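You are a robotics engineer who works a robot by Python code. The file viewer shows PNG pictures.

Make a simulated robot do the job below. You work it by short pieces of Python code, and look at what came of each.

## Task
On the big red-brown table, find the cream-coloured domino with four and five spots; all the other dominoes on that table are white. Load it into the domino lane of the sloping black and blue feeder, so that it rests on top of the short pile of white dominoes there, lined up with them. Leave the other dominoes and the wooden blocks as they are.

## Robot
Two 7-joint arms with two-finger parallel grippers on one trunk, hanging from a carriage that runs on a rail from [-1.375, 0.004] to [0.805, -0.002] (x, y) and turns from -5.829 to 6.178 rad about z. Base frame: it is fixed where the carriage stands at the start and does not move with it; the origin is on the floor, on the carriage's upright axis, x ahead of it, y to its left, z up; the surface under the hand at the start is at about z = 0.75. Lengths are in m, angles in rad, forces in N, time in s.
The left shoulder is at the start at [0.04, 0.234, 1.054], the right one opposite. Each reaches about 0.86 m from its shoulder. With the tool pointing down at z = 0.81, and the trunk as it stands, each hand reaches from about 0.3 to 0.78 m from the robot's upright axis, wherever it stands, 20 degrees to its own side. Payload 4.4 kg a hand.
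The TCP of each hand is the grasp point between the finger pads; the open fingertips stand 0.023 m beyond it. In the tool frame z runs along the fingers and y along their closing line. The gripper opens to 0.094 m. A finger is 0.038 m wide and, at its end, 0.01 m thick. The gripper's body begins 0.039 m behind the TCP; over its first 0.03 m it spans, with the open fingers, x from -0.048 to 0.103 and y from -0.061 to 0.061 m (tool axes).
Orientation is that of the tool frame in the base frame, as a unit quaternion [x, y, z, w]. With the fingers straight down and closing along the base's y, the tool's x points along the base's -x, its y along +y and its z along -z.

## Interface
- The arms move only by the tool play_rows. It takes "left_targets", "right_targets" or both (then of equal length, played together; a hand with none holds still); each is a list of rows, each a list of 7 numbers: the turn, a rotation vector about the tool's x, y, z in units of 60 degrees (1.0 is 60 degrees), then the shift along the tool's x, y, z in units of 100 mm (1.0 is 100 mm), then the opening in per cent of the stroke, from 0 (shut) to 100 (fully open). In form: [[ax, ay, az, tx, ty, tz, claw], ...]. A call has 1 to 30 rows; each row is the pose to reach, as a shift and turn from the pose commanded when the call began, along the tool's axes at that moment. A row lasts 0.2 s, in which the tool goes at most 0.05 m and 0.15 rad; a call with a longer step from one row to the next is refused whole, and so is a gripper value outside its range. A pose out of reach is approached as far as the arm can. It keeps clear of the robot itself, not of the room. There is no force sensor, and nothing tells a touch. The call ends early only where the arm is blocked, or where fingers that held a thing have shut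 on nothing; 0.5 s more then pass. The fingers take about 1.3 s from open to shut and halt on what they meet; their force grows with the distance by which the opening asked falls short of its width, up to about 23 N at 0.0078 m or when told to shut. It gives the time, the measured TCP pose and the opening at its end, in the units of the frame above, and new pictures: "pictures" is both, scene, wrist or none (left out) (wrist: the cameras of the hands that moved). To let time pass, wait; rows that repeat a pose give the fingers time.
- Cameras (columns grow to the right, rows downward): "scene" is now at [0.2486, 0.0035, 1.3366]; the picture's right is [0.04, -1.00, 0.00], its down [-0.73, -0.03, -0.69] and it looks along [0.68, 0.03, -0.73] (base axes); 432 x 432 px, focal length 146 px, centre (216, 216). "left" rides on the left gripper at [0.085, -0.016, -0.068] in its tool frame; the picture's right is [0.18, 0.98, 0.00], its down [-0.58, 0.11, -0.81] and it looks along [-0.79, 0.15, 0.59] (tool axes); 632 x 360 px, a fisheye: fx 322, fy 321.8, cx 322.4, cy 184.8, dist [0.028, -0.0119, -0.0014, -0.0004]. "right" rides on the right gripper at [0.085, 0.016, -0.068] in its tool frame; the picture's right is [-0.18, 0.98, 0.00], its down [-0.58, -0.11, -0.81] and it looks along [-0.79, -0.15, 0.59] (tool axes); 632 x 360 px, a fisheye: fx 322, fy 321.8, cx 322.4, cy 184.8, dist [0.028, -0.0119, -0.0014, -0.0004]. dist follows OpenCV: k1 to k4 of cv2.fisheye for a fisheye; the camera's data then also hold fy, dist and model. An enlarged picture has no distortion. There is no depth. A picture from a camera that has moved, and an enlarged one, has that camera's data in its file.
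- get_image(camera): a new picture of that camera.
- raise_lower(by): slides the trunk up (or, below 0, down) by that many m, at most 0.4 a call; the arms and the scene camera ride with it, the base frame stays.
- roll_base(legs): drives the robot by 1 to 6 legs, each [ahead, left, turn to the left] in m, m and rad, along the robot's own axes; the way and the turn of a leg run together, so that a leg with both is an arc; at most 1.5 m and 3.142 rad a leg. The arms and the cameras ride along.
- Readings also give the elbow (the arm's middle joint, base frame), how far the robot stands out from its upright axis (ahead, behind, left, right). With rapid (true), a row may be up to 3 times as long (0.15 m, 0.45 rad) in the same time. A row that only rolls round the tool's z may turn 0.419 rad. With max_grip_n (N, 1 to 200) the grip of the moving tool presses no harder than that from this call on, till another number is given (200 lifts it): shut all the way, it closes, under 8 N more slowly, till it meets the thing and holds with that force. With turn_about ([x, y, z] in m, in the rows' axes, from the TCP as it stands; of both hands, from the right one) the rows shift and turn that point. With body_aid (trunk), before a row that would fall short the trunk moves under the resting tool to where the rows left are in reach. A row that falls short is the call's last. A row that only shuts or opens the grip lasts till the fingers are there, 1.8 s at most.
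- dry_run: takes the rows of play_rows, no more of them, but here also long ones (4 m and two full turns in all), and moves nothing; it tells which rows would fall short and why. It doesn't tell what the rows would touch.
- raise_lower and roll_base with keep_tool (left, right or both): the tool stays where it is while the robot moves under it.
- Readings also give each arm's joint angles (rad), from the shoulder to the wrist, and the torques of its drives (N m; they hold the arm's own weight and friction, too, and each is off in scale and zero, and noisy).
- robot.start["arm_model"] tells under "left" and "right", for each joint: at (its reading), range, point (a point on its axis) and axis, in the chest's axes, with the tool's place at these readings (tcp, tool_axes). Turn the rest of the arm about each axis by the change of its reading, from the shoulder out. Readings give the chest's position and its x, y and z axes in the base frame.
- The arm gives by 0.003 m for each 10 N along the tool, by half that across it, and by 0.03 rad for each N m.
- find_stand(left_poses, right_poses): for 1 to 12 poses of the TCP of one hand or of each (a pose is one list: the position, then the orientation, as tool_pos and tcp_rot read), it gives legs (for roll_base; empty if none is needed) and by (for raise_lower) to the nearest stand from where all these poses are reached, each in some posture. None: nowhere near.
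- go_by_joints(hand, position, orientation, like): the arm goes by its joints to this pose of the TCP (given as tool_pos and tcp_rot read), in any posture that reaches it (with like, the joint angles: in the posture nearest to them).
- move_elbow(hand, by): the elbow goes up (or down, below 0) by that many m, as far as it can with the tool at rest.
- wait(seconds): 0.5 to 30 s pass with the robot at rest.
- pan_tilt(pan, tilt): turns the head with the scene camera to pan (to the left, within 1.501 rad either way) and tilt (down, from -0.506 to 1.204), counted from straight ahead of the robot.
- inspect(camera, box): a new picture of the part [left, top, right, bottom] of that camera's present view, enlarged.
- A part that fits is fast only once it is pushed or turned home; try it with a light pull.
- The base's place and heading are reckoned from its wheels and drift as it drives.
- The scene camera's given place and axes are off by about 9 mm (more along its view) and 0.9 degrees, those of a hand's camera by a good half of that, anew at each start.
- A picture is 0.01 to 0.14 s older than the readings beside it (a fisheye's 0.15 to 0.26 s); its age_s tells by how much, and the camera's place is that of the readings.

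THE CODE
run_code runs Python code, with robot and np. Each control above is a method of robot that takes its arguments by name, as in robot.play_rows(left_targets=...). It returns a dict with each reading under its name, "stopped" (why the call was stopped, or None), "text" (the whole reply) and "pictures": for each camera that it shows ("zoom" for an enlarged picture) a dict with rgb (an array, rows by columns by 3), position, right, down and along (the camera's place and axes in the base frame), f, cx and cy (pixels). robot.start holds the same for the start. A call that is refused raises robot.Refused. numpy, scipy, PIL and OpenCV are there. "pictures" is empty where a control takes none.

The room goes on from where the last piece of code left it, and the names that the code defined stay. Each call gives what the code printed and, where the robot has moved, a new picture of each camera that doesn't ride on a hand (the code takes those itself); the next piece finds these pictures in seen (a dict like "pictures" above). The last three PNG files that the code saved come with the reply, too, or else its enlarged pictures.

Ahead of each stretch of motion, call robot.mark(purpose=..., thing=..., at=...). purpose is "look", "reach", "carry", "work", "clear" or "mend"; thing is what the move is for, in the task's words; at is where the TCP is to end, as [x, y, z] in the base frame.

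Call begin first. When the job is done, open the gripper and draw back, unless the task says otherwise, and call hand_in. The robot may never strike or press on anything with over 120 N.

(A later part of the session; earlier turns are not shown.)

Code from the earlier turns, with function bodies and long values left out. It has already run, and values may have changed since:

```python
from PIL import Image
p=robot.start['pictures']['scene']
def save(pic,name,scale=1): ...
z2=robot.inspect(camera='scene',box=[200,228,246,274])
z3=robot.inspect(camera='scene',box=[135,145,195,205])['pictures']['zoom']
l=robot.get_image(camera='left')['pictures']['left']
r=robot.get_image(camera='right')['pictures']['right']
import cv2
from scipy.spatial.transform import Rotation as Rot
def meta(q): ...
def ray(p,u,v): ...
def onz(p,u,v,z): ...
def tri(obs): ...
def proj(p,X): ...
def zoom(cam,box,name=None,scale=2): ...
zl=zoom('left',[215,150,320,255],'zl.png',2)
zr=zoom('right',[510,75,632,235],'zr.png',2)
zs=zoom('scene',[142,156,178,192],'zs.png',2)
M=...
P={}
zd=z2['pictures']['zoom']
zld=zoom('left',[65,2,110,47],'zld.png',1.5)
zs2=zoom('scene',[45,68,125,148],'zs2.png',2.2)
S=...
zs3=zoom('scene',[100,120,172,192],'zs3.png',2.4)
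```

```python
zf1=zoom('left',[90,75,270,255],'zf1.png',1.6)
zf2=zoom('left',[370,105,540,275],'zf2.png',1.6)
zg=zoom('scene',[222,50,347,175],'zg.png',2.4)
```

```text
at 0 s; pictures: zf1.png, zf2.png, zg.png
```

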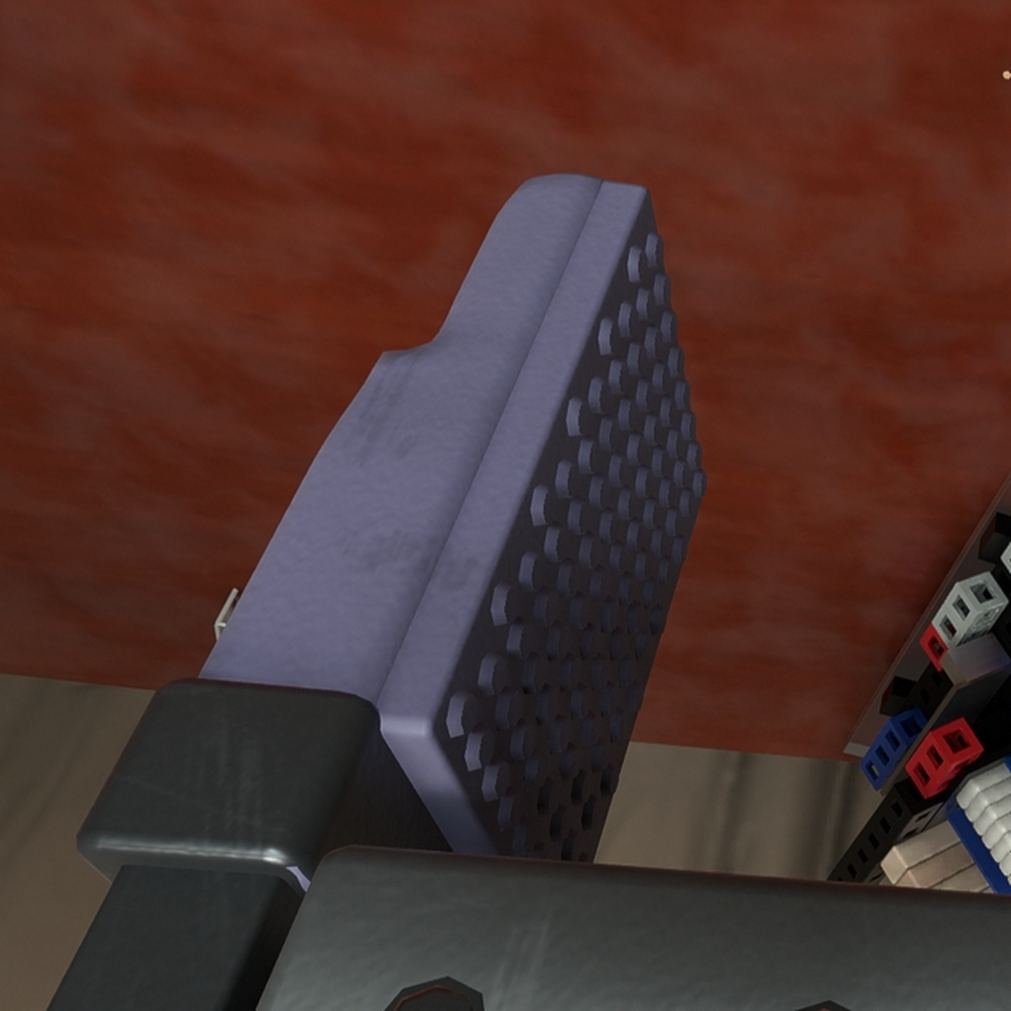

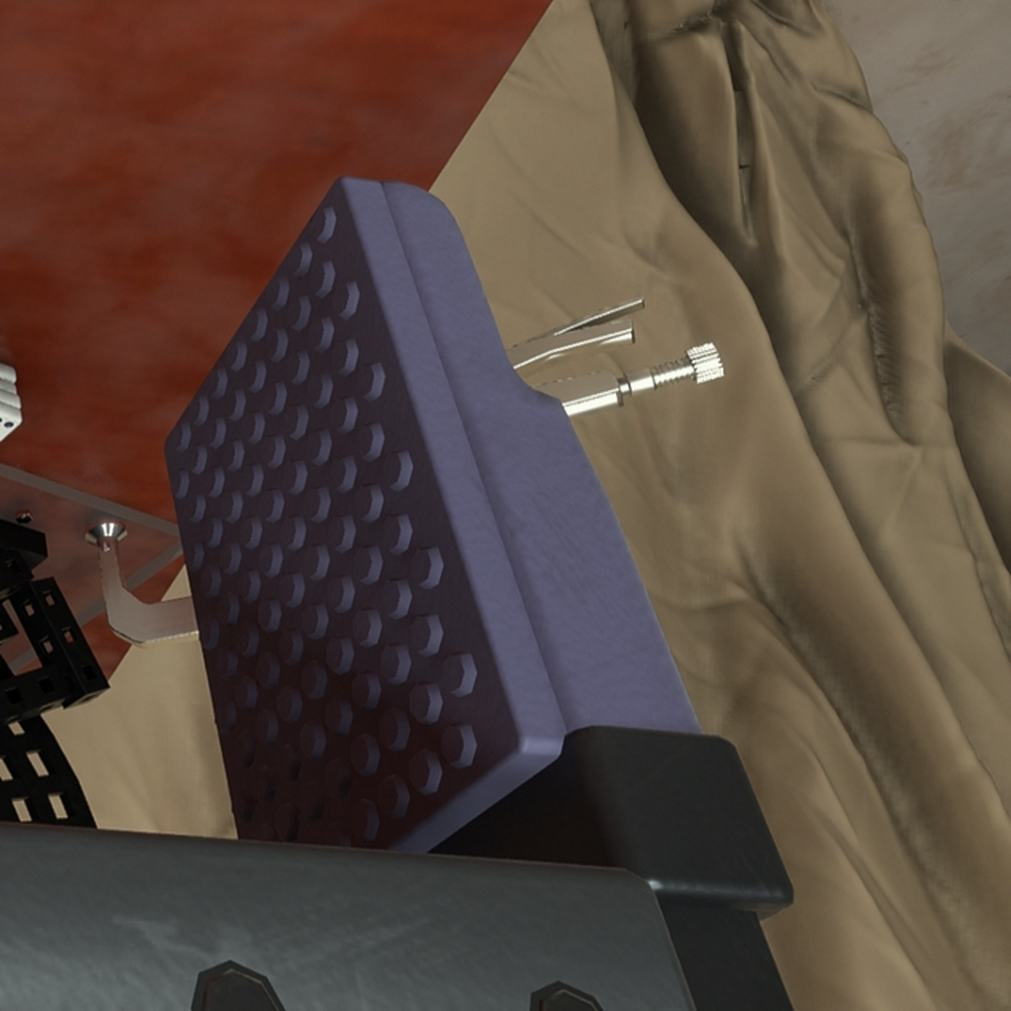

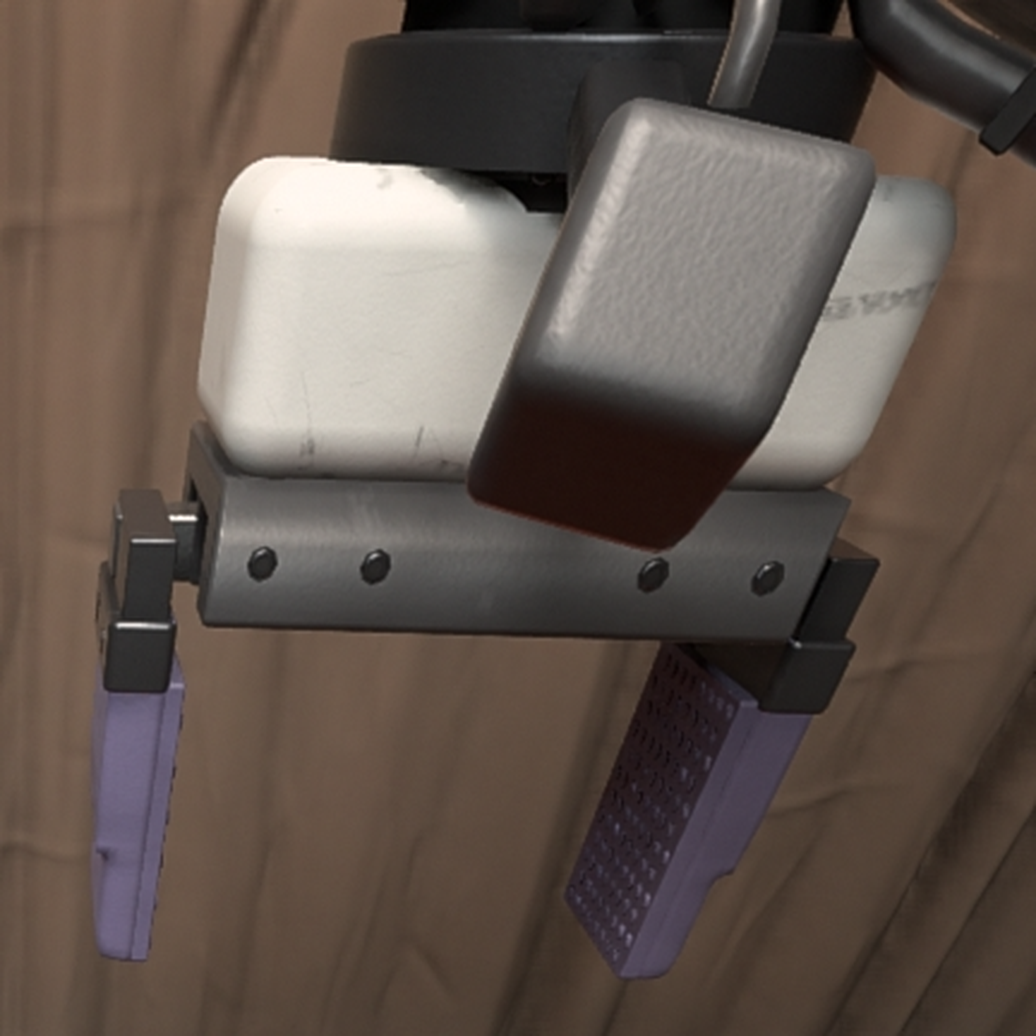

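```python
st=robot.start
def pose(r,h): return np.array(r[h+'_tool_pos'],float),Rot.from_quat(r[h+'_tcp_rot']).as_matrix()
pL0,RL0=pose(st,'left'); pR0,RR0=pose(st,'right')
def ontooly(pic,u,v,y,p,R):
    o,d=ray(pic,u,v);o=R.T@(o-p);d=R.T@d
    return o+d*(y-o[1])/d[1]
print('cam in tool',RL0.T@(l['position']-pL0), RL0.T@np.c_[l['right'],l['down'],l['along']])
for u,v in [(646,187),(707,485),(432,730)]: print(ontooly(zf1,u/1.6,v/1.6,-0.047,pL0,RL0))
for u,v in [(342,178),(163,445),(522,750)]: print(ontooly(zf2,u/1.6,v/1.6,0.047,pL0,RL0))
print('right gripper from scene')
for u,v in [(624,979),(565,897),(742,705),(668,645)]: print(ontooly(zg,u/2.4,v/2.4,-0.047,pR0,RR0))
for u,v in [(147,960),(184,682)]: print(ontooly(zg,u/2.4,v/2.4,0.047,pR0,RR0))
g=robot.get_image(camera='left'); print(g.keys()); print(g['text'])
```

```text
cam in tool [ 0.0842 -0.0155 -0.069 ] [[ 0.185  -0.5787 -0.7943]
 [ 0.9828  0.1093  0.1492]
 [ 0.0006 -0.8082  0.5889]]
[ 0.0143 -0.047   0.0164]
[-0.0208 -0.047   0.0174]
[ 0.0132 -0.047  -0.0302]
[0.0071 0.047  0.0251]
[-0.031   0.047   0.0256]
[ 0.007   0.047  -0.0268]
right gripper from scene
[ 0.0517 -0.047   0.0141]
[ 0.0167 -0.047   0.0149]
[ 0.0511 -0.047  -0.0325]
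[ 0.0194 -0.047  -0.0321]
[ 0.0933  0.047  -0.0095]
[ 0.0951  0.047  -0.048 ]
dict_keys(['stopped', 'text', 'taken', 'pictures'])
taken
at 0 s; pictures: none, as the robot has not moved
```

```python
zrf1=zoom('right',[100,90,270,260],'zf1.png',1.6)
zrf2=zoom('right',[420,50,600,230],'zf2.png',1.6)
zlf=zoom('scene',[0,150,80,230],'zlf.png',2.4)
```

```text
at 0 s; pictures: zf1.png, zf2.png, zlf.png
```

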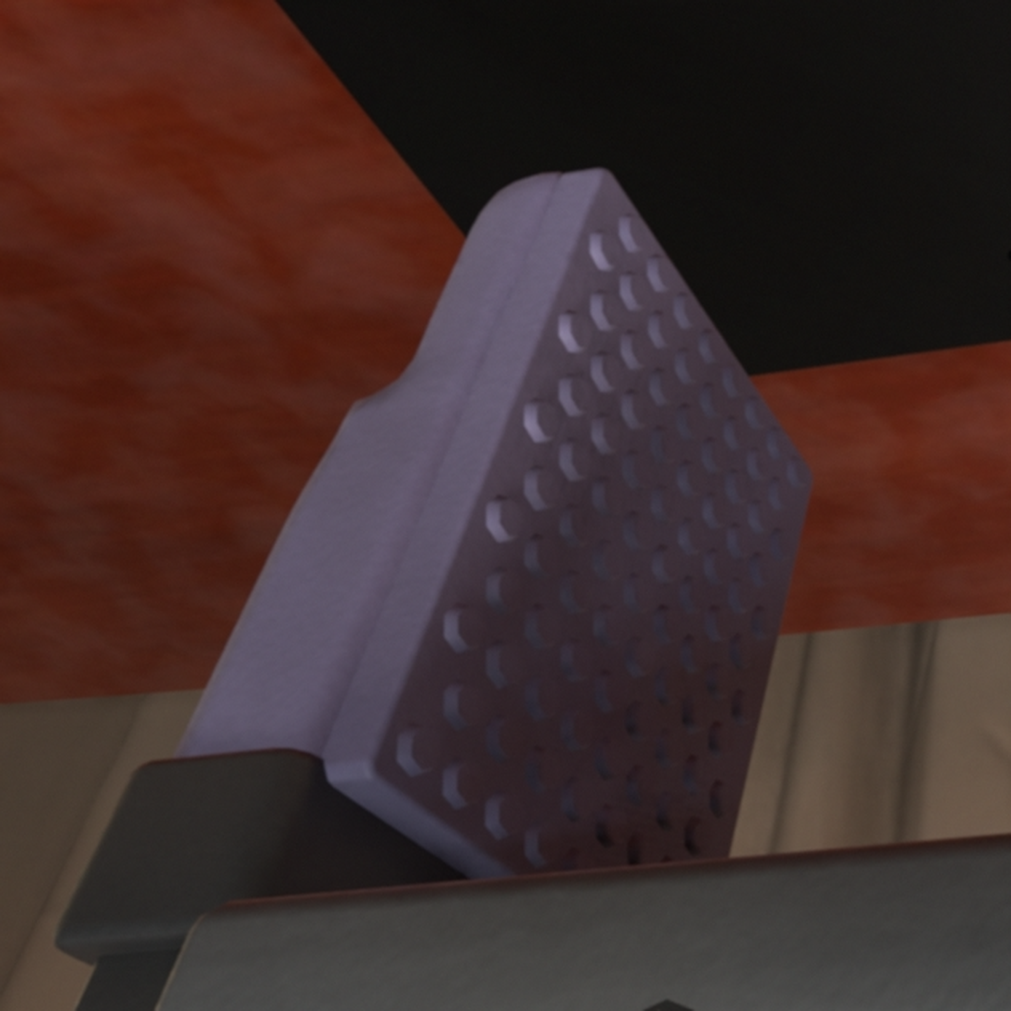

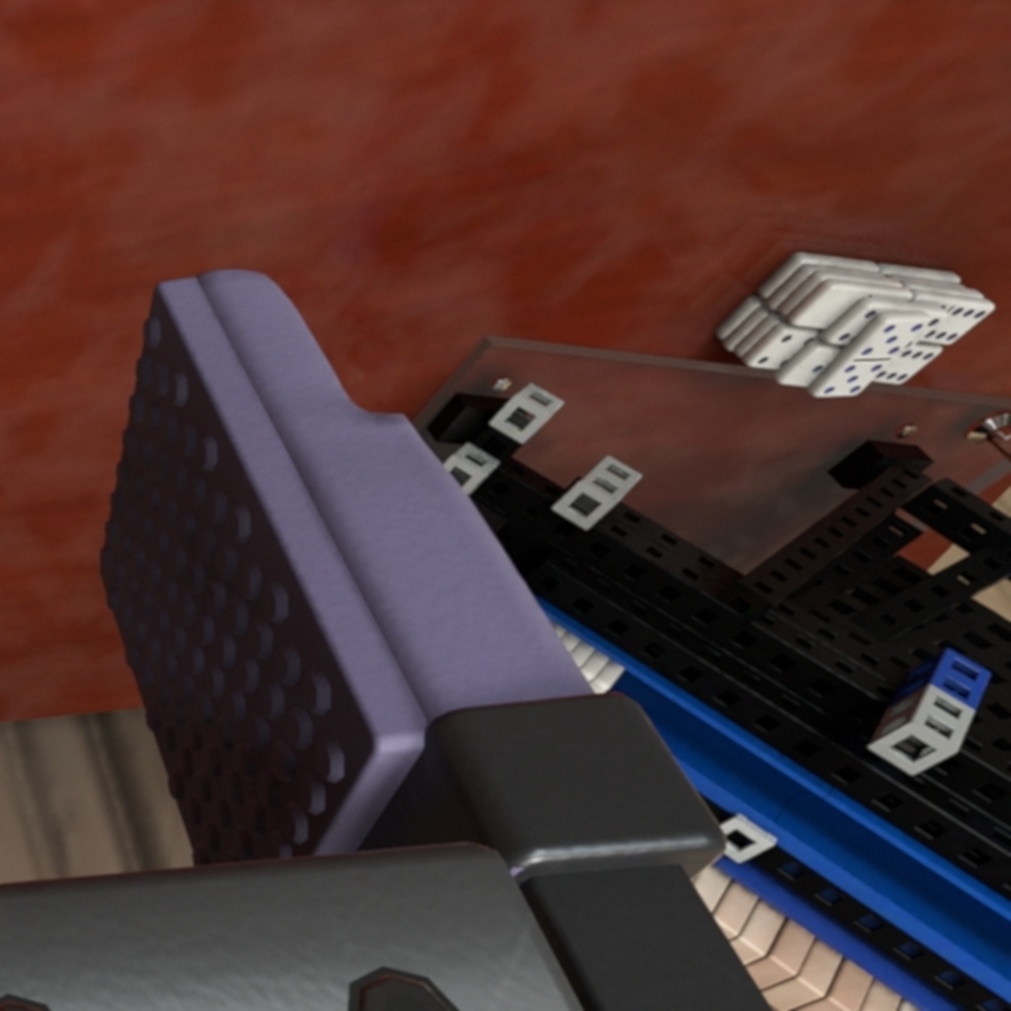

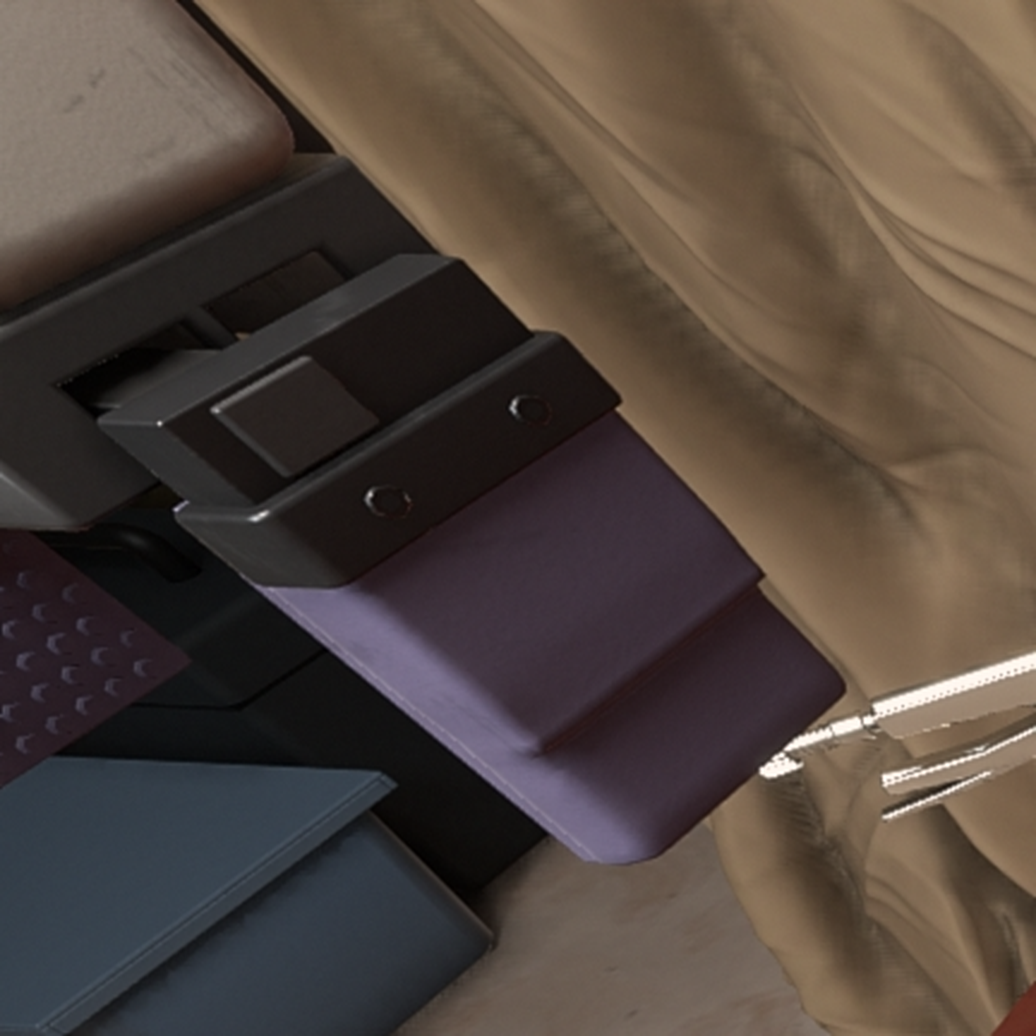

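```python
zrb=zoom('right',[120,0,310,150],'zrb.png',1.6)
zsb=zoom('scene',[248,185,334,271],'zsb.png',2.4)
def bright(pic,name,scale,g=0.5):
    a=(np.asarray(pic['rgb'])/255.)**g*255
    save({'rgb':a},name,scale)
bright(zrb,'zrb.png',1.6);bright(zsb,'zsb.png',2.4)
zlb=zoom('left',[0,30,90,160]);bright(zlb,'zlb.png',1.6)
```

```text
at 0 s; pictures: zrb.png, zsb.png, zlb.png
```

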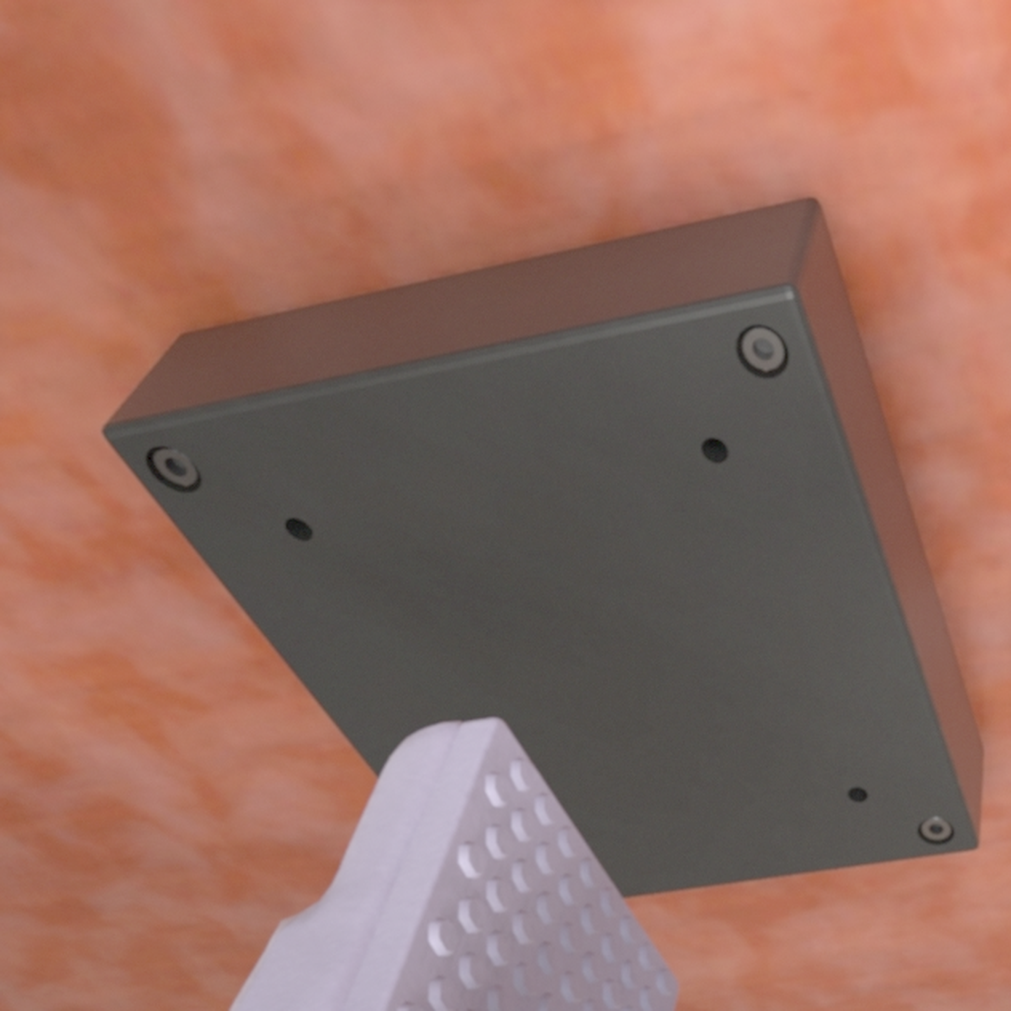

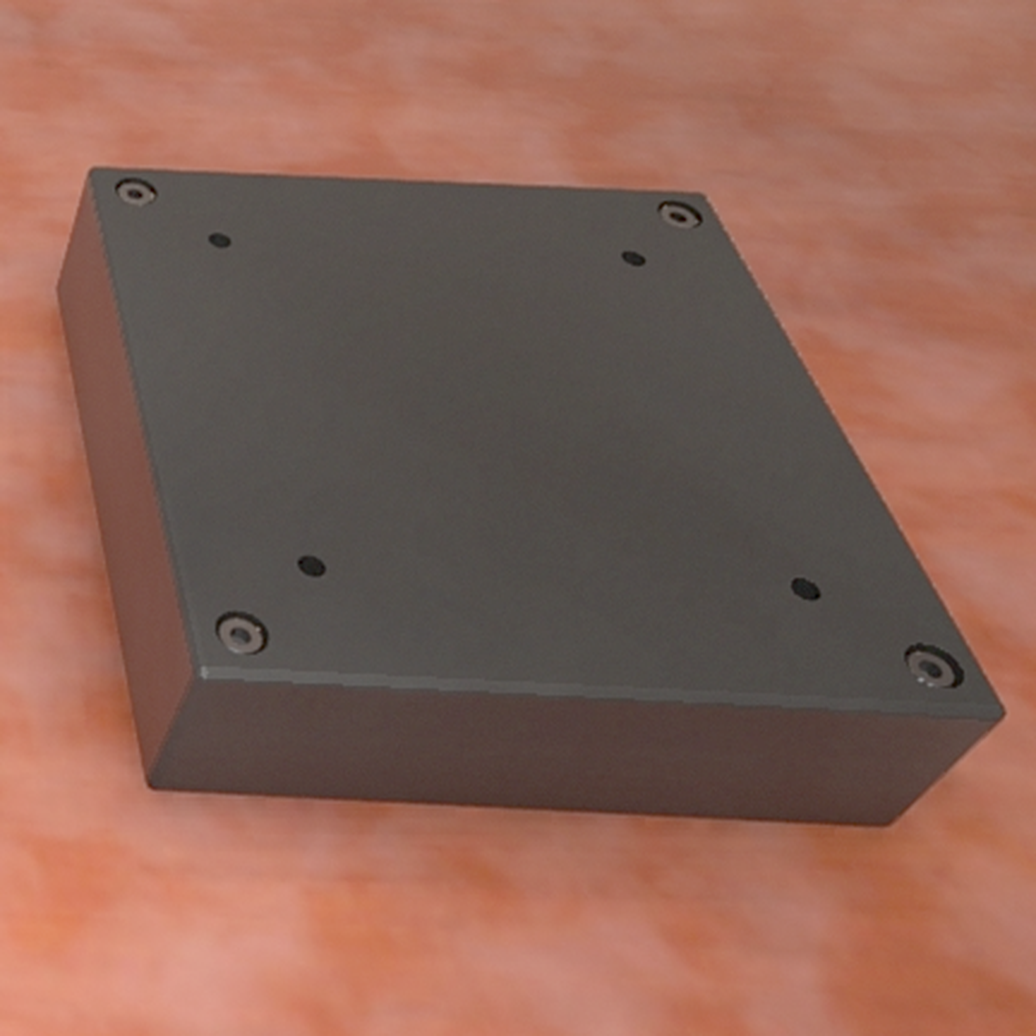

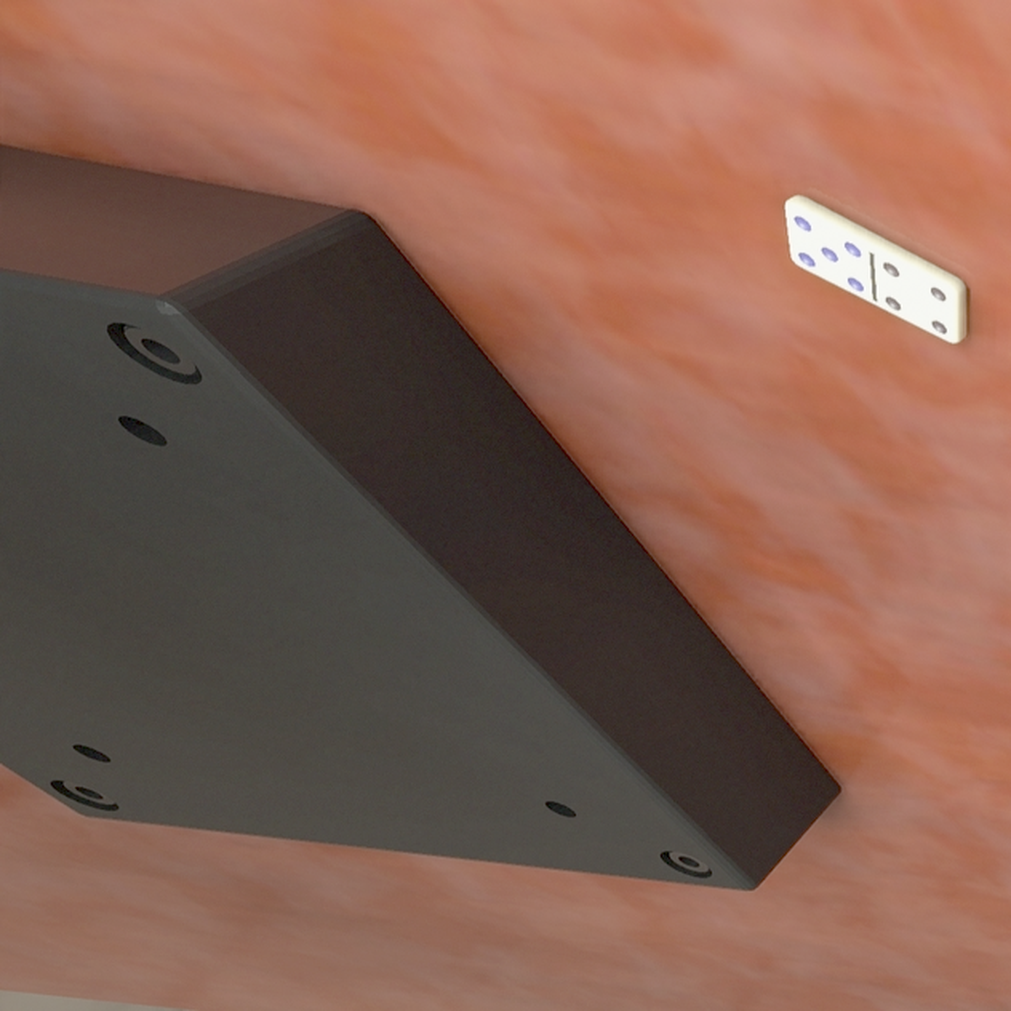

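```python
from scipy.optimize import least_squares
def camR(p):
    U,_,Vt=np.linalg.svd(np.c_[p['right'],p['down'],p['along']]); return U@Vt
print('right cam in tool',RR0.T@(r['position']-pR0), RR0.T@camR(r))
Mn={'left':(np.array([0.0845,-0.0157,-0.068]),RL0.T@camR(l)),'right':(np.array([0.0845,0.0157,-0.068]),RR0.T@camR(r))}
shots={'s0':('scene',p),'l0':('left',l),'r0':('right',r)}
obs=[] # (shot, pic, name, u, v, sigma px)
def add(shot,pic,sc,d,sig=1.0):
    for k,(u,v) in d.items(): obs.append((shot,meta(pic),k,u/sc,v/sc,sig))
for k,(a,b) in M.items():
    if k[0] in 'rg':
        add('l0',zl,2,{k:a});add('s0',zs,2,{k:b})
for k,(a,b) in S.items():
    add('l0',zld,1.5,{k:a},2);add('s0',zd,2,{k:b})
add('r0',zr,2,{'g1':(381,501),'g2':(335,473),'g3':(254,547),'g4':(302,576),'screw':(184,373),'plate':(165,306),'t1':(695,881),'t2':(758,919),'t3':(821,885),'t4':(869,777),'t5':(809,742),'w1':(570,1014),'w2':(522,1042),'screw2':(752,438)})
add('s0',zs3,2.4,{'t1':(509,537),'t2':(463,486),'t3':(417,509),'t4':(343,624),'t5':(388,669),'w1':(588,423),'w2':(631,397),'screw2':(356,1013)})
obs=[o for o in obs if o[2] not in('w1','w2')]
add('l0',zl,2,{'screw':(762,145),'plate':(703,1)},2)
add('s0',z3,2.2,{'screw':(409,880)},1.5)
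add('r0',zrb,1.6,{'h1':(714.5,450),'h2':(299,529),'h3':(857.5,794.5)},0.7)
add('s0',zsb,2.4,{'h1':(311.5,566),'h2':(805.5,589),'h3':(219.5,240.5),'h4':(633.5,258.5)},0.7)
add('l0',zlb,1.6,{'h1':(142,431),'h3':(560.5,809),'h4':(91,753)},1.2)
# pad corners: ('pad',toolshot,sx,sy,tip?)
def pad(ts,sx,sy,tip): return ('pad',ts,sx,sy,tip)
add('l0',zf1,1.6,{pad('l0',1,-1,1):(646,186),pad('l0',-1,-1,1):(707,485),pad('l0',1,-1,0):(432,732)},2.5)
add('l0',zf2,1.6,{pad('l0',1,1,1):(341,177),pad('l0',-1,1,1):(163,445),pad('l0',1,1,0):(522,748)},2.5)
add('r0',zrf1,1.6,{pad('r0',1,-1,1):(606,167),pad('r0',-1,-1,1):(814,475),pad('r0',1,-1,0):(372,772)},2.5)
add('r0',zrf2,1.6,{pad('r0',1,1,1):(158,285),pad('r0',-1,1,1):(101,570),pad('r0',1,1,0):(377,745)},2.5)
add('s0',zg,2.4,{pad('r0',1,-1,1):(621,979),pad('r0',-1,-1,1):(565,897),pad('r0',1,-1,0):(741,702),pad('r0',1,1,1):(147,961),pad('r0',1,1,0):(184,683)},1.5)
add('s0',zlf,2.4,{pad('l0',-1,1,1):(190,661)},2)
PADW={'l0':0.094,'r0':0.094}
shot_sig={}
def BA(extra=None,verbose=True):
    names=sorted({o[2] for o in obs if isinstance(o[2],str)})
    names=[n for n in names if len({o[0] for o in obs if o[2]==n})>1]
    ob=[o for o in obs if not isinstance(o[2],str) or o[2] in names]
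    sh=list(shots); cams=['scene','left','right']
    X0=[tri([(o[1],o[3],o[4]) for o in ob if o[2]==n])[0] for n in names]
    x0=np.r_[np.zeros(18+6*len(sh)),0.019,0.0005,0.023,-0.026,np.ravel(X0)]
    CR={s:camR(shots[s][1]) for s in sh}
    def unpack(x):
        C={};T={};Mt={}
        for i,s in enumerate(sh):
            c,pic=shots[s];e=x[6*cams.index(c):6*cams.index(c)+6];n=x[18+6*i:24+6*i]
            Rg=CR[s];pg=np.array(pic['position'])
            if c=='scene':
                Rn=Rot.from_rotvec(n[3:]).as_matrix()
                C[s]=(pg+Rg@e[:3]+n[:3],Rn@Rg@Rot.from_rotvec(e[3:]).as_matrix())
            else:
                Rt=Rg@Mn[c][1].T;pt=pg-Rt@Mn[c][0]
                Rt=Rot.from_rotvec(n[3:]).as_matrix()@Rt;pt=pt+n[:3];T[s]=(pt,Rt)
                Mt[c]=(Mn[c][0]+Mn[c][1]@e[:3],Mn[c][1]@Rot.from_rotvec(e[3:]).as_matrix())
                C[s]=(pt+Rt@Mt[c][0],Rt@Mt[c][1])
        k=18+6*len(sh)
        return C,T,Mt,x[k:k+4],dict(zip(names,x[k+4:].reshape(-1,3)))
    def res(x):
        C,T,Mt,pd,X=unpack(x);out=[]
        for s,pic,n,u,v,sig in ob:
            if isinstance(n,str): W=X[n]
            else:
                pt,Rt=T[n[1]];W=pt+Rt@np.array([n[2]*pd[0],n[3]*(PADW[n[1]]/2+pd[1]),pd[2] if n[4] else pd[3]])
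            c=C[s][1].T@(W-C[s][0])
            out+=[(pic['cx']+pic['f']*c[0]/c[2]-u)/sig,(pic['cy']+pic['f']*c[1]/c[2]-v)/sig]
        out+=list(x[:18]/np.array([.006,.006,.01,.01,.01,.01]+[.004,.004,.005,.006,.006,.006]*2))
        for i,s in enumerate(sh): out+=list(x[18+6*i:24+6*i]/np.array(shot_sig.get(s,[.0007]*3+[.0015]*3)))
        out+=list((pd-[0.019,0.0005,0.023,-0.026])/[.0005,.0005,.0004,.005])
        if extra: out+=list(extra(X))
        return np.array(out)
    so=least_squares(res,x0,x_scale=0.001,loss='soft_l1',f_scale=2)
    rr=res(so.x)
    if verbose:
        print('cost',so.cost,'n',len(ob)); print(so.x[:18].reshape(3,6))
        for i,s in enumerate(sh): print(s,so.x[18+6*i:24+6*i])
        for i,o in enumerate(ob):
            if np.hypot(*rr[2*i:2*i+2])>2.5: print('big',o[0],o[2],rr[2*i:2*i+2])
    return unpack(so.x)+(so.x[:6],)
def ex0(X): return [(X[a][2]-X['h1'][2])/0.0005 for a in('h2','h3','h4')]+[(X[k][2]-X['b_c'][2])/0.0002 for k in S]
C,T,Mt,pd,X,es=BA(ex0)
print(pd);print(Mt)
for k,v in X.items():print(k,v)
```

```text
right cam in tool [ 0.0845  0.0146 -0.0671] [[-0.1824 -0.5814 -0.7929]
 [ 0.9832 -0.1077 -0.1472]
 [ 0.0002 -0.8064  0.5913]]
cost 11.343895981136273 n 87
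[[-0.007  -0.0062  0.0112  0.0079  0.0057 -0.0146]
 [ 0.0034 -0.0045 -0.0086 -0.0029  0.0021  0.0011]
 [-0.0016  0.0016  0.0033 -0.0018  0.0009  0.0028]]
s0 [ 0.0001  0.0001  0.     -0.0003 -0.0002  0.0001]
l0 [ 0.      0.      0.0002  0.0001 -0.     -0.    ]
r0 [-0.0001 -0.0001 -0.0002 -0.      0.0001  0.0002]
[ 0.0185  0.0007  0.023  -0.0281]
{'left': (array([ 0.0946, -0.0141, -0.0694]), array([[ 0.186 , -0.5766, -0.7956],
       [ 0.9825,  0.1079,  0.1516],
       [-0.0016, -0.8099,  0.5866]])), 'right': (array([ 0.0813,  0.0135, -0.0673]), array([[-0.1833, -0.5795, -0.7941],
       [ 0.983 , -0.1102, -0.1466],
       [-0.0026, -0.8075,  0.5898]]))}
b_c [ 0.5933 -0.0227  0.7598]
b_far_in [ 0.6023 -0.0193  0.7597]
b_far_out [ 0.5966 -0.0317  0.7598]
b_near_in [ 0.59   -0.0136  0.7598]
b_near_out [ 0.5842 -0.0258  0.7598]
g1 [0.9353 0.4141 0.8284]
g2 [0.931  0.402  0.8141]
g3 [0.9419 0.3666 0.839 ]
g4 [0.9455 0.3786 0.8544]
h1 [ 0.6605 -0.2289  0.8303]
h2 [ 0.6602 -0.4039  0.8303]
h3 [ 0.8355 -0.2292  0.8303]
h4 [ 0.8348 -0.4042  0.8304]
k_far_in [ 0.6069 -0.0095  0.7598]
k_far_out [0.6127 0.0027 0.7598]
k_near_in [ 0.5946 -0.0038  0.7598]
k_near_out [0.6004 0.0085 0.7598]
plate [0.8838 0.3465 0.7533]
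r1 [0.9624 0.3454 0.8781]
r2 [0.9589 0.3335 0.8632]
r3 [0.9555 0.3184 0.8755]
r4 [0.9591 0.3303 0.8905]
r5 [0.9929 0.3064 0.8755]
r6 [0.9967 0.3187 0.8906]
screw [0.912  0.3606 0.7635]
screw2 [0.9927 0.6168 0.7662]
t1 [0.9699 0.449  0.9965]
t2 [0.9711 0.4591 1.0133]
t3 [0.9554 0.4687 1.0114]
t4 [0.9714 0.5253 0.9602]
t5 [0.9672 0.513  0.9453]
at 0 s; pictures: none, as the robot has not moved
```

```python
def cor(pic,s):
    q=dict(pic);q['position']=C[s][0];q['right'],q['down'],q['along']=C[s][1].T;return q
zl2=zoom('left',[240,205,300,265]);bright(zl2,'a.png',1.8,0.6)
zs6=zoom('scene',[146,158,172,184]);bright(zs6,'b.png',2.5,0.6)
zr2=zoom('right',[540,140,600,200]);bright(zr2,'c.png',1.8,0.6)
```

```text
at 0 s; pictures: a.png, b.png, c.png
```

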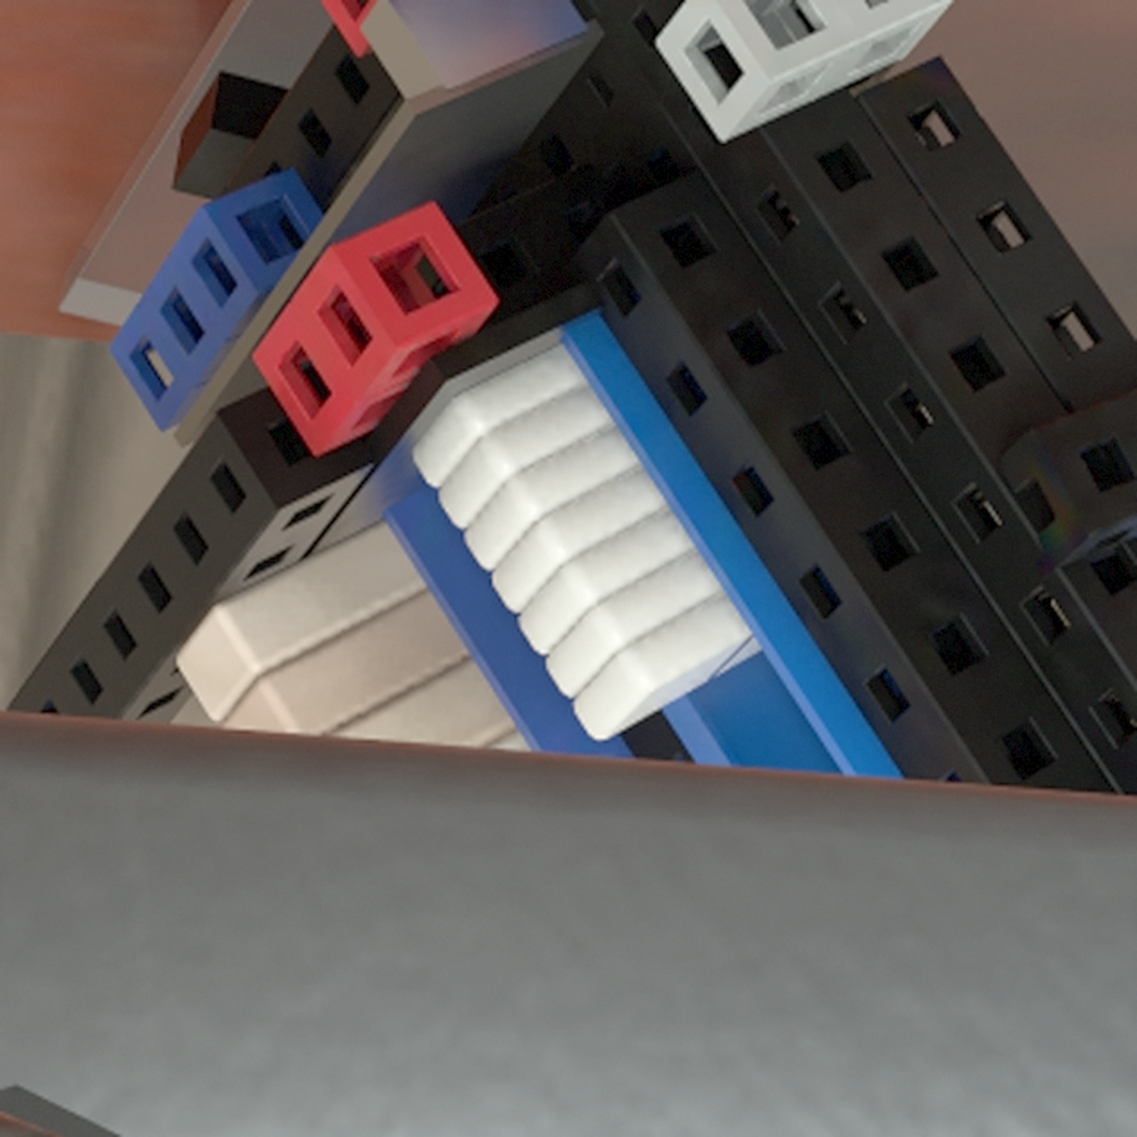

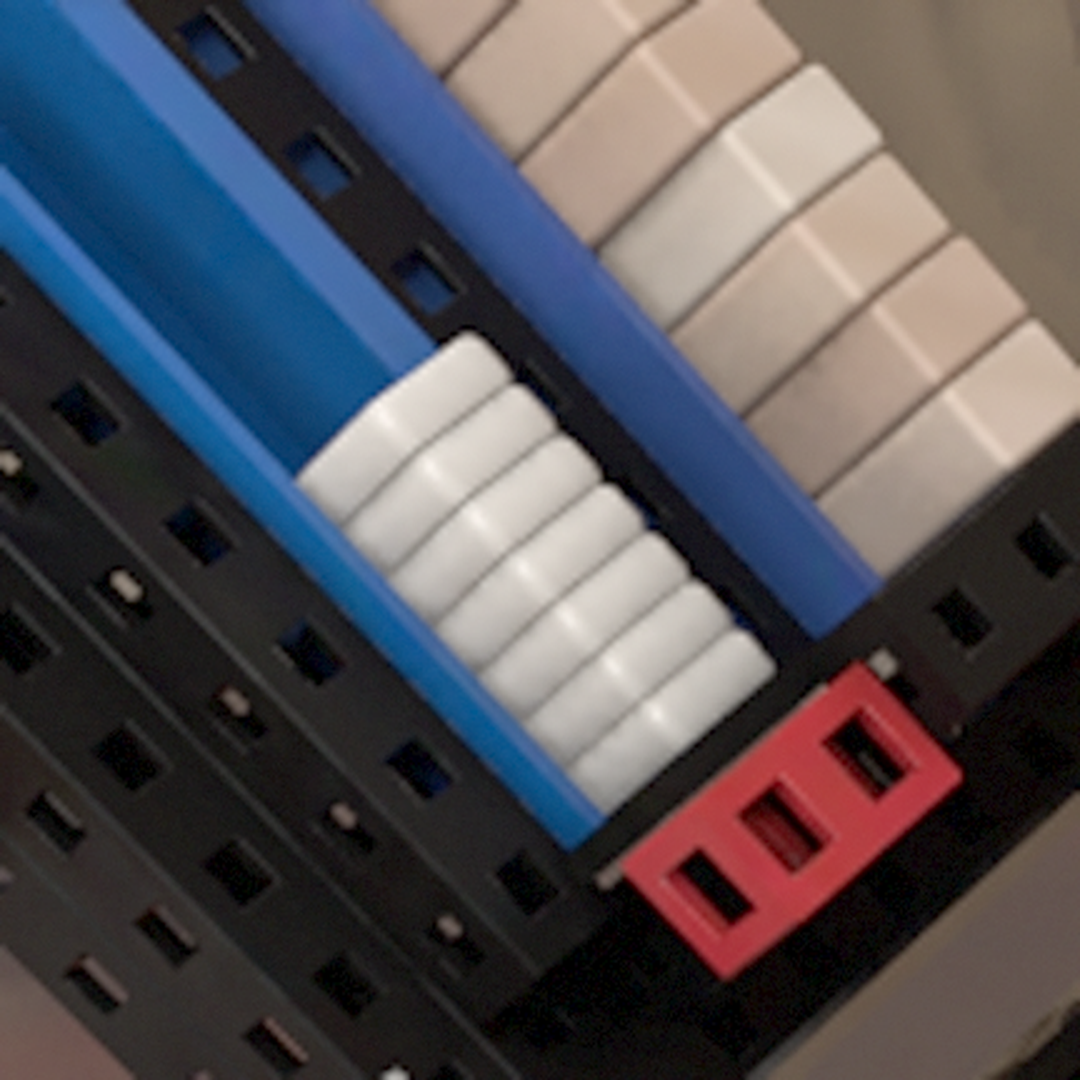

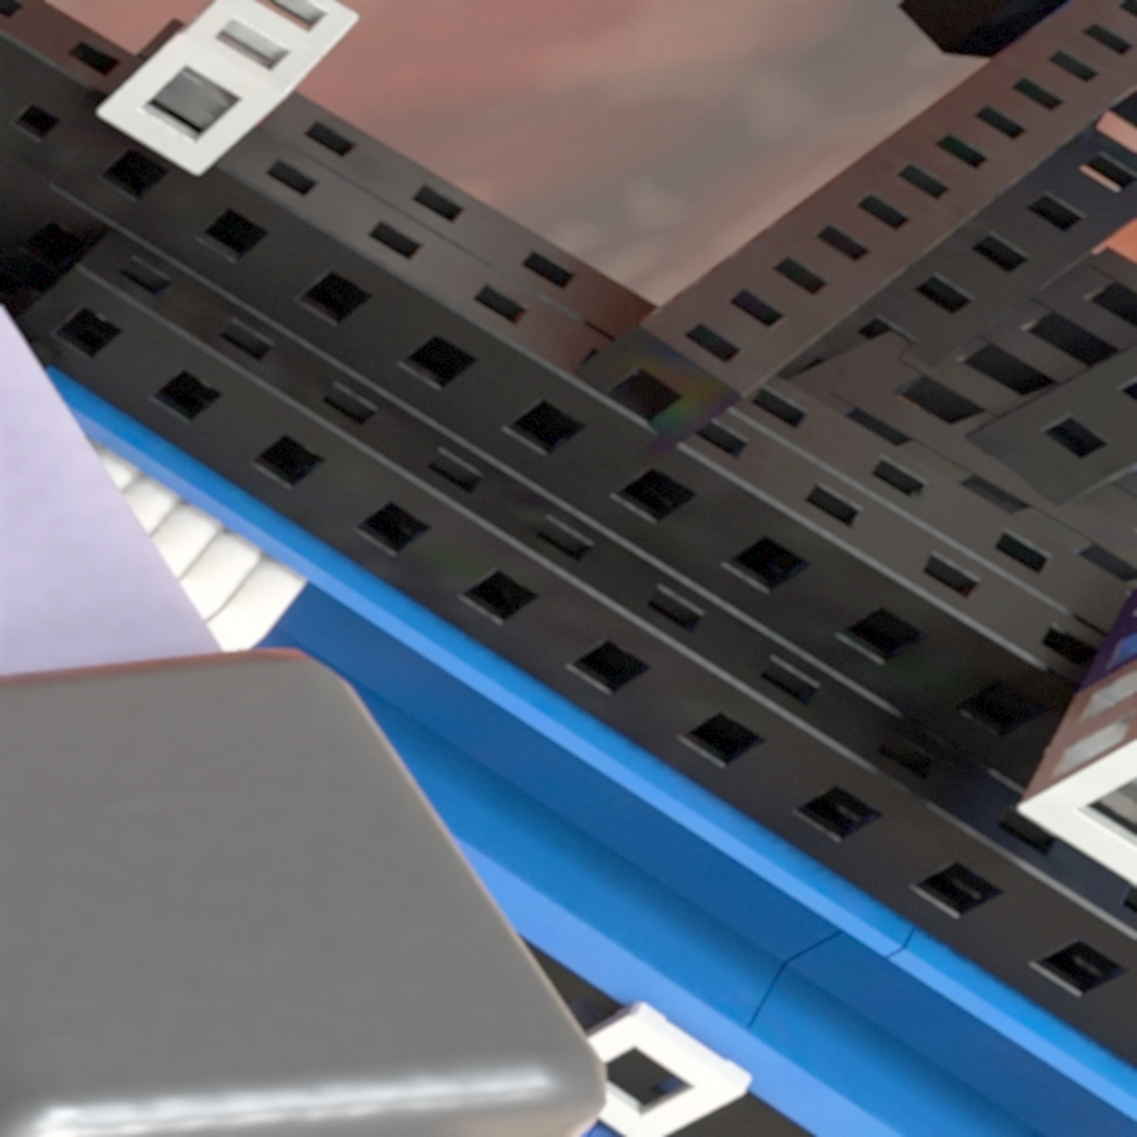

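```python
A_=cor(zl2,'l0');B_=cor(zs6,'s0');C_=cor(zr2,'r0');D_=cor(zs2,'s0');E_=cor(zs3,'s0');F_=cor(zr,'r0')
def rr_(pic,sc,pts): return [ray(pic,u/sc,v/sc) for u,v in pts]
L={
'nearwall_outer_base':rr_(A_,1.8,[(600,309),(903,778)])+rr_(B_,2.5,[(570,850),(0,248)])+rr_(C_,1.8,[(50,366),(914,927),(1137,1073)])+rr_(D_,2.2,[(334,210)]),
'nearwall_inner_top':rr_(A_,1.8,[(560,331),(840,773)])+rr_(B_,2.5,[(607,817),(0,163)])+rr_(C_,1.8,[(307,580),(889,958),(1137,1118)])+rr_(D_,2.2,[(342,197)]),
'nearwall_outer_top':rr_(A_,1.8,[(567,325),(855,774)])+rr_(C_,1.8,[(906,947),(1137,1098)]),
'farwall_inner_top':rr_(A_,1.8,[(690,700),(732,766)])+rr_(B_,2.5,[(392,378),(45,0)])+rr_(C_,1.8,[(750,1026),(924,1137)]),
'farwall_outer_top':rr_(A_,1.8,[(663,712),(695,763)])+rr_(B_,2.5,[(437,346),(120,0)])+rr_(C_,1.8,[(522,936),(815,1135)]),
'floor_far':rr_(C_,1.8,[(786,962),(360,690)])+rr_(B_,2.5,[(0,120),(310,455)]),
'blockwall_base':rr_(A_,1.8,[(622,735),(635,757)])+rr_(B_,2.5,[(818,640),(240,0)]),
'blockwall_top':rr_(A_,1.8,[(384,517),(530,750)])+rr_(B_,2.5,[(884,585),(367,0)]),
'block_top_near':rr_(A_,1.8,[(217,606),(297,732)])+rr_(B_,2.5,[(1005,462),(610,0)])+rr_(F_,2,[(515,1142),(635,1225)]),
'block_top_far':rr_(A_,1.8,[(177,665),(214,718)])+rr_(B_,2.5,[(1035,320),(752,0)]),
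'dom_top_far':rr_(A_,1.8,[(414,464),(586,730)])+rr_(B_,2.5,[(484,340),(770,660)]),
'dom_top_near':rr_(A_,1.8,[(460,405),(645,680)])+rr_(B_,2.5,[(385,415),(657,720)]),
}
def frame(yaw,sl):
    a=np.array([np.cos(yaw),np.sin(yaw),0]);h=np.array([-np.sin(yaw),np.cos(yaw),0]);Z=np.array([0,0,1.])
    return np.c_[a,np.cos(sl)*h+np.sin(sl)*Z,-np.sin(sl)*h+np.cos(sl)*Z]
O=np.array([1.0,0.372,0.93])
def lres(x):
    F=frame(x[0],x[1]);out=[(x[0]+np.radians(17.5))*0.1]
    for i,(k,rs) in enumerate(L.items()):
        for o,d in rs:
            o=F.T@(o-O);d=F.T@d;d2=d[[0,2]]/np.linalg.norm(d[[0,2]]);q=x[2+2*i:4+2*i]-o[[0,2]]
            out.append(d2[0]*q[1]-d2[1]*q[0])
    return np.array(out)
so=least_squares(lres,np.r_[-0.305,0.87,np.zeros(2*len(L))],x_scale=.001)
print(np.degrees(so.x[:2]),np.round(lres(so.x)*1000,1))
for i,k in enumerate(L):print(k,np.round(so.x[2+2*i:4+2*i]*1000,1))
F=frame(*so.x[:2]);print(F)
def onplane(pic,u,v,F,O,ax,val):
    o,d=ray(pic,u,v);o=F.T@(o-O);d=F.T@d;return (o+d*(val-o[ax])/d[ax])*1000
for k in ['r1','r4','r6','t1','t2','t3']:print(k,F.T@(X[k]-O)*1000)
# cream outline
u=(X['b_near_out']+X['b_far_out']-X['k_near_out']-X['k_far_out']);u[2]=0;u/=np.linalg.norm(u)
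Dc=np.mean([X[k] for k in S if k!='b_c'],0);FD=np.c_[np.cross([0,0,1],u),[0,0,1],u]
print(Dc,u,FD)
for k in S:print(k,FD.T@(X[k]-Dc)*1000)
def rect(pic,O,e1,e2,r1,r2,res=0.0001):
    a=np.arange(r1[0],r1[1],res);b=np.arange(r2[1],r2[0],-res)
    W=O+a[None,:,None]*e1+b[:,None,None]*e2-pic['position']
    z=W@pic['along']
    return cv2.remap(np.asarray(pic['rgb']).astype('uint8'),(pic['cx']+pic['f']*(W@pic['right'])/z-.5).astype('f4'),(pic['cy']+pic['f']*(W@pic['down'])/z-.5).astype('f4'),cv2.INTER_CUBIC)
Image.fromarray(np.hstack([rect(cor(zd,'s0'),Dc,FD[:,2],FD[:,0],(-.03,.03),(-.02,.02)),rect(cor(zld,'l0'),Dc,FD[:,2],FD[:,0],(-.03,.03),(-.02,.02))])).save('d.png')
```

```text
[-17.4691  50.1841] [ 0.1  0.2 -0.1  0.   0.8  0.5 -0.1 -0.3 -0.9  0.4 -0.5 -0.2 -0.2 -0.2
 -0.1  0.1  0.7  0.2 -0.2  0.1 -0.1  0.1  0.  -0.3 -0.  -0.3  0.5  0.
 -0.1 -0.1  0.2  0.  -0.1  0.6 -0.7  0.  -0.   0.1 -0.1 -0.2  0.2  0.1
 -0.1  0.1 -0.1 -0.   0.3 -0.  -0.6 -0.2  0.7 -0.3  0.3 -0.5  0.5 -0.2
  0.2 -0.1  0.1 -0.6  0.6 -0.4  0.4]
nearwall_outer_base [-13.  -29.5]
nearwall_inner_top [ -9.9 -22.4]
nearwall_outer_top [-13.1 -22.4]
farwall_inner_top [ 13.1 -19.2]
farwall_outer_top [ 24.6 -20.4]
floor_far [ 18.3 -50. ]
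blockwall_base [ 42.  -21.3]
blockwall_top [47.8 -8.1]
block_top_near [50.4 25.7]
block_top_far [72.4 26.7]
dom_top_far [14.2 -0.2]
dom_top_near [-7.9 -1.2]
[[ 0.9539  0.1922 -0.2306]
 [-0.3002  0.6108 -0.7327]
 [ 0.      0.7681  0.6403]]
r1 [-27.8646 -63.2783  -5.0799]
r4 [-26.4784 -63.7013  14.7105]
r6 [ 12.8358 -63.4575  14.5391]
t1 [-51.8708  92.3274  -6.8873]
t2 [-53.7389 111.631   -3.7741]
t3 [-71.5841 113.04    -8.4188]
[ 0.5984 -0.0116  0.7598] [-0.4259 -0.9048  0.    ] [[ 0.9048  0.     -0.4259]
 [-0.4259  0.     -0.9048]
 [ 0.      1.      0.    ]]
b_near_out [-6.8397  0.0062 18.9766]
b_far_out [ 6.8633  0.0008 18.9922]
b_c [ 0.1198 -0.0002 12.2785]
b_near_in [-6.7993 -0.0052  5.4604]
b_far_in [ 6.7685 -0.0115  5.3979]
k_near_in [-6.8038  0.0037 -5.4295]
k_far_in [ 6.7874  0.0162 -5.466 ]
k_near_out [ -6.7939  -0.0003 -18.9239]
k_far_out [  6.8175  -0.01   -19.0077]
at 0 s; pictures: d.png
```

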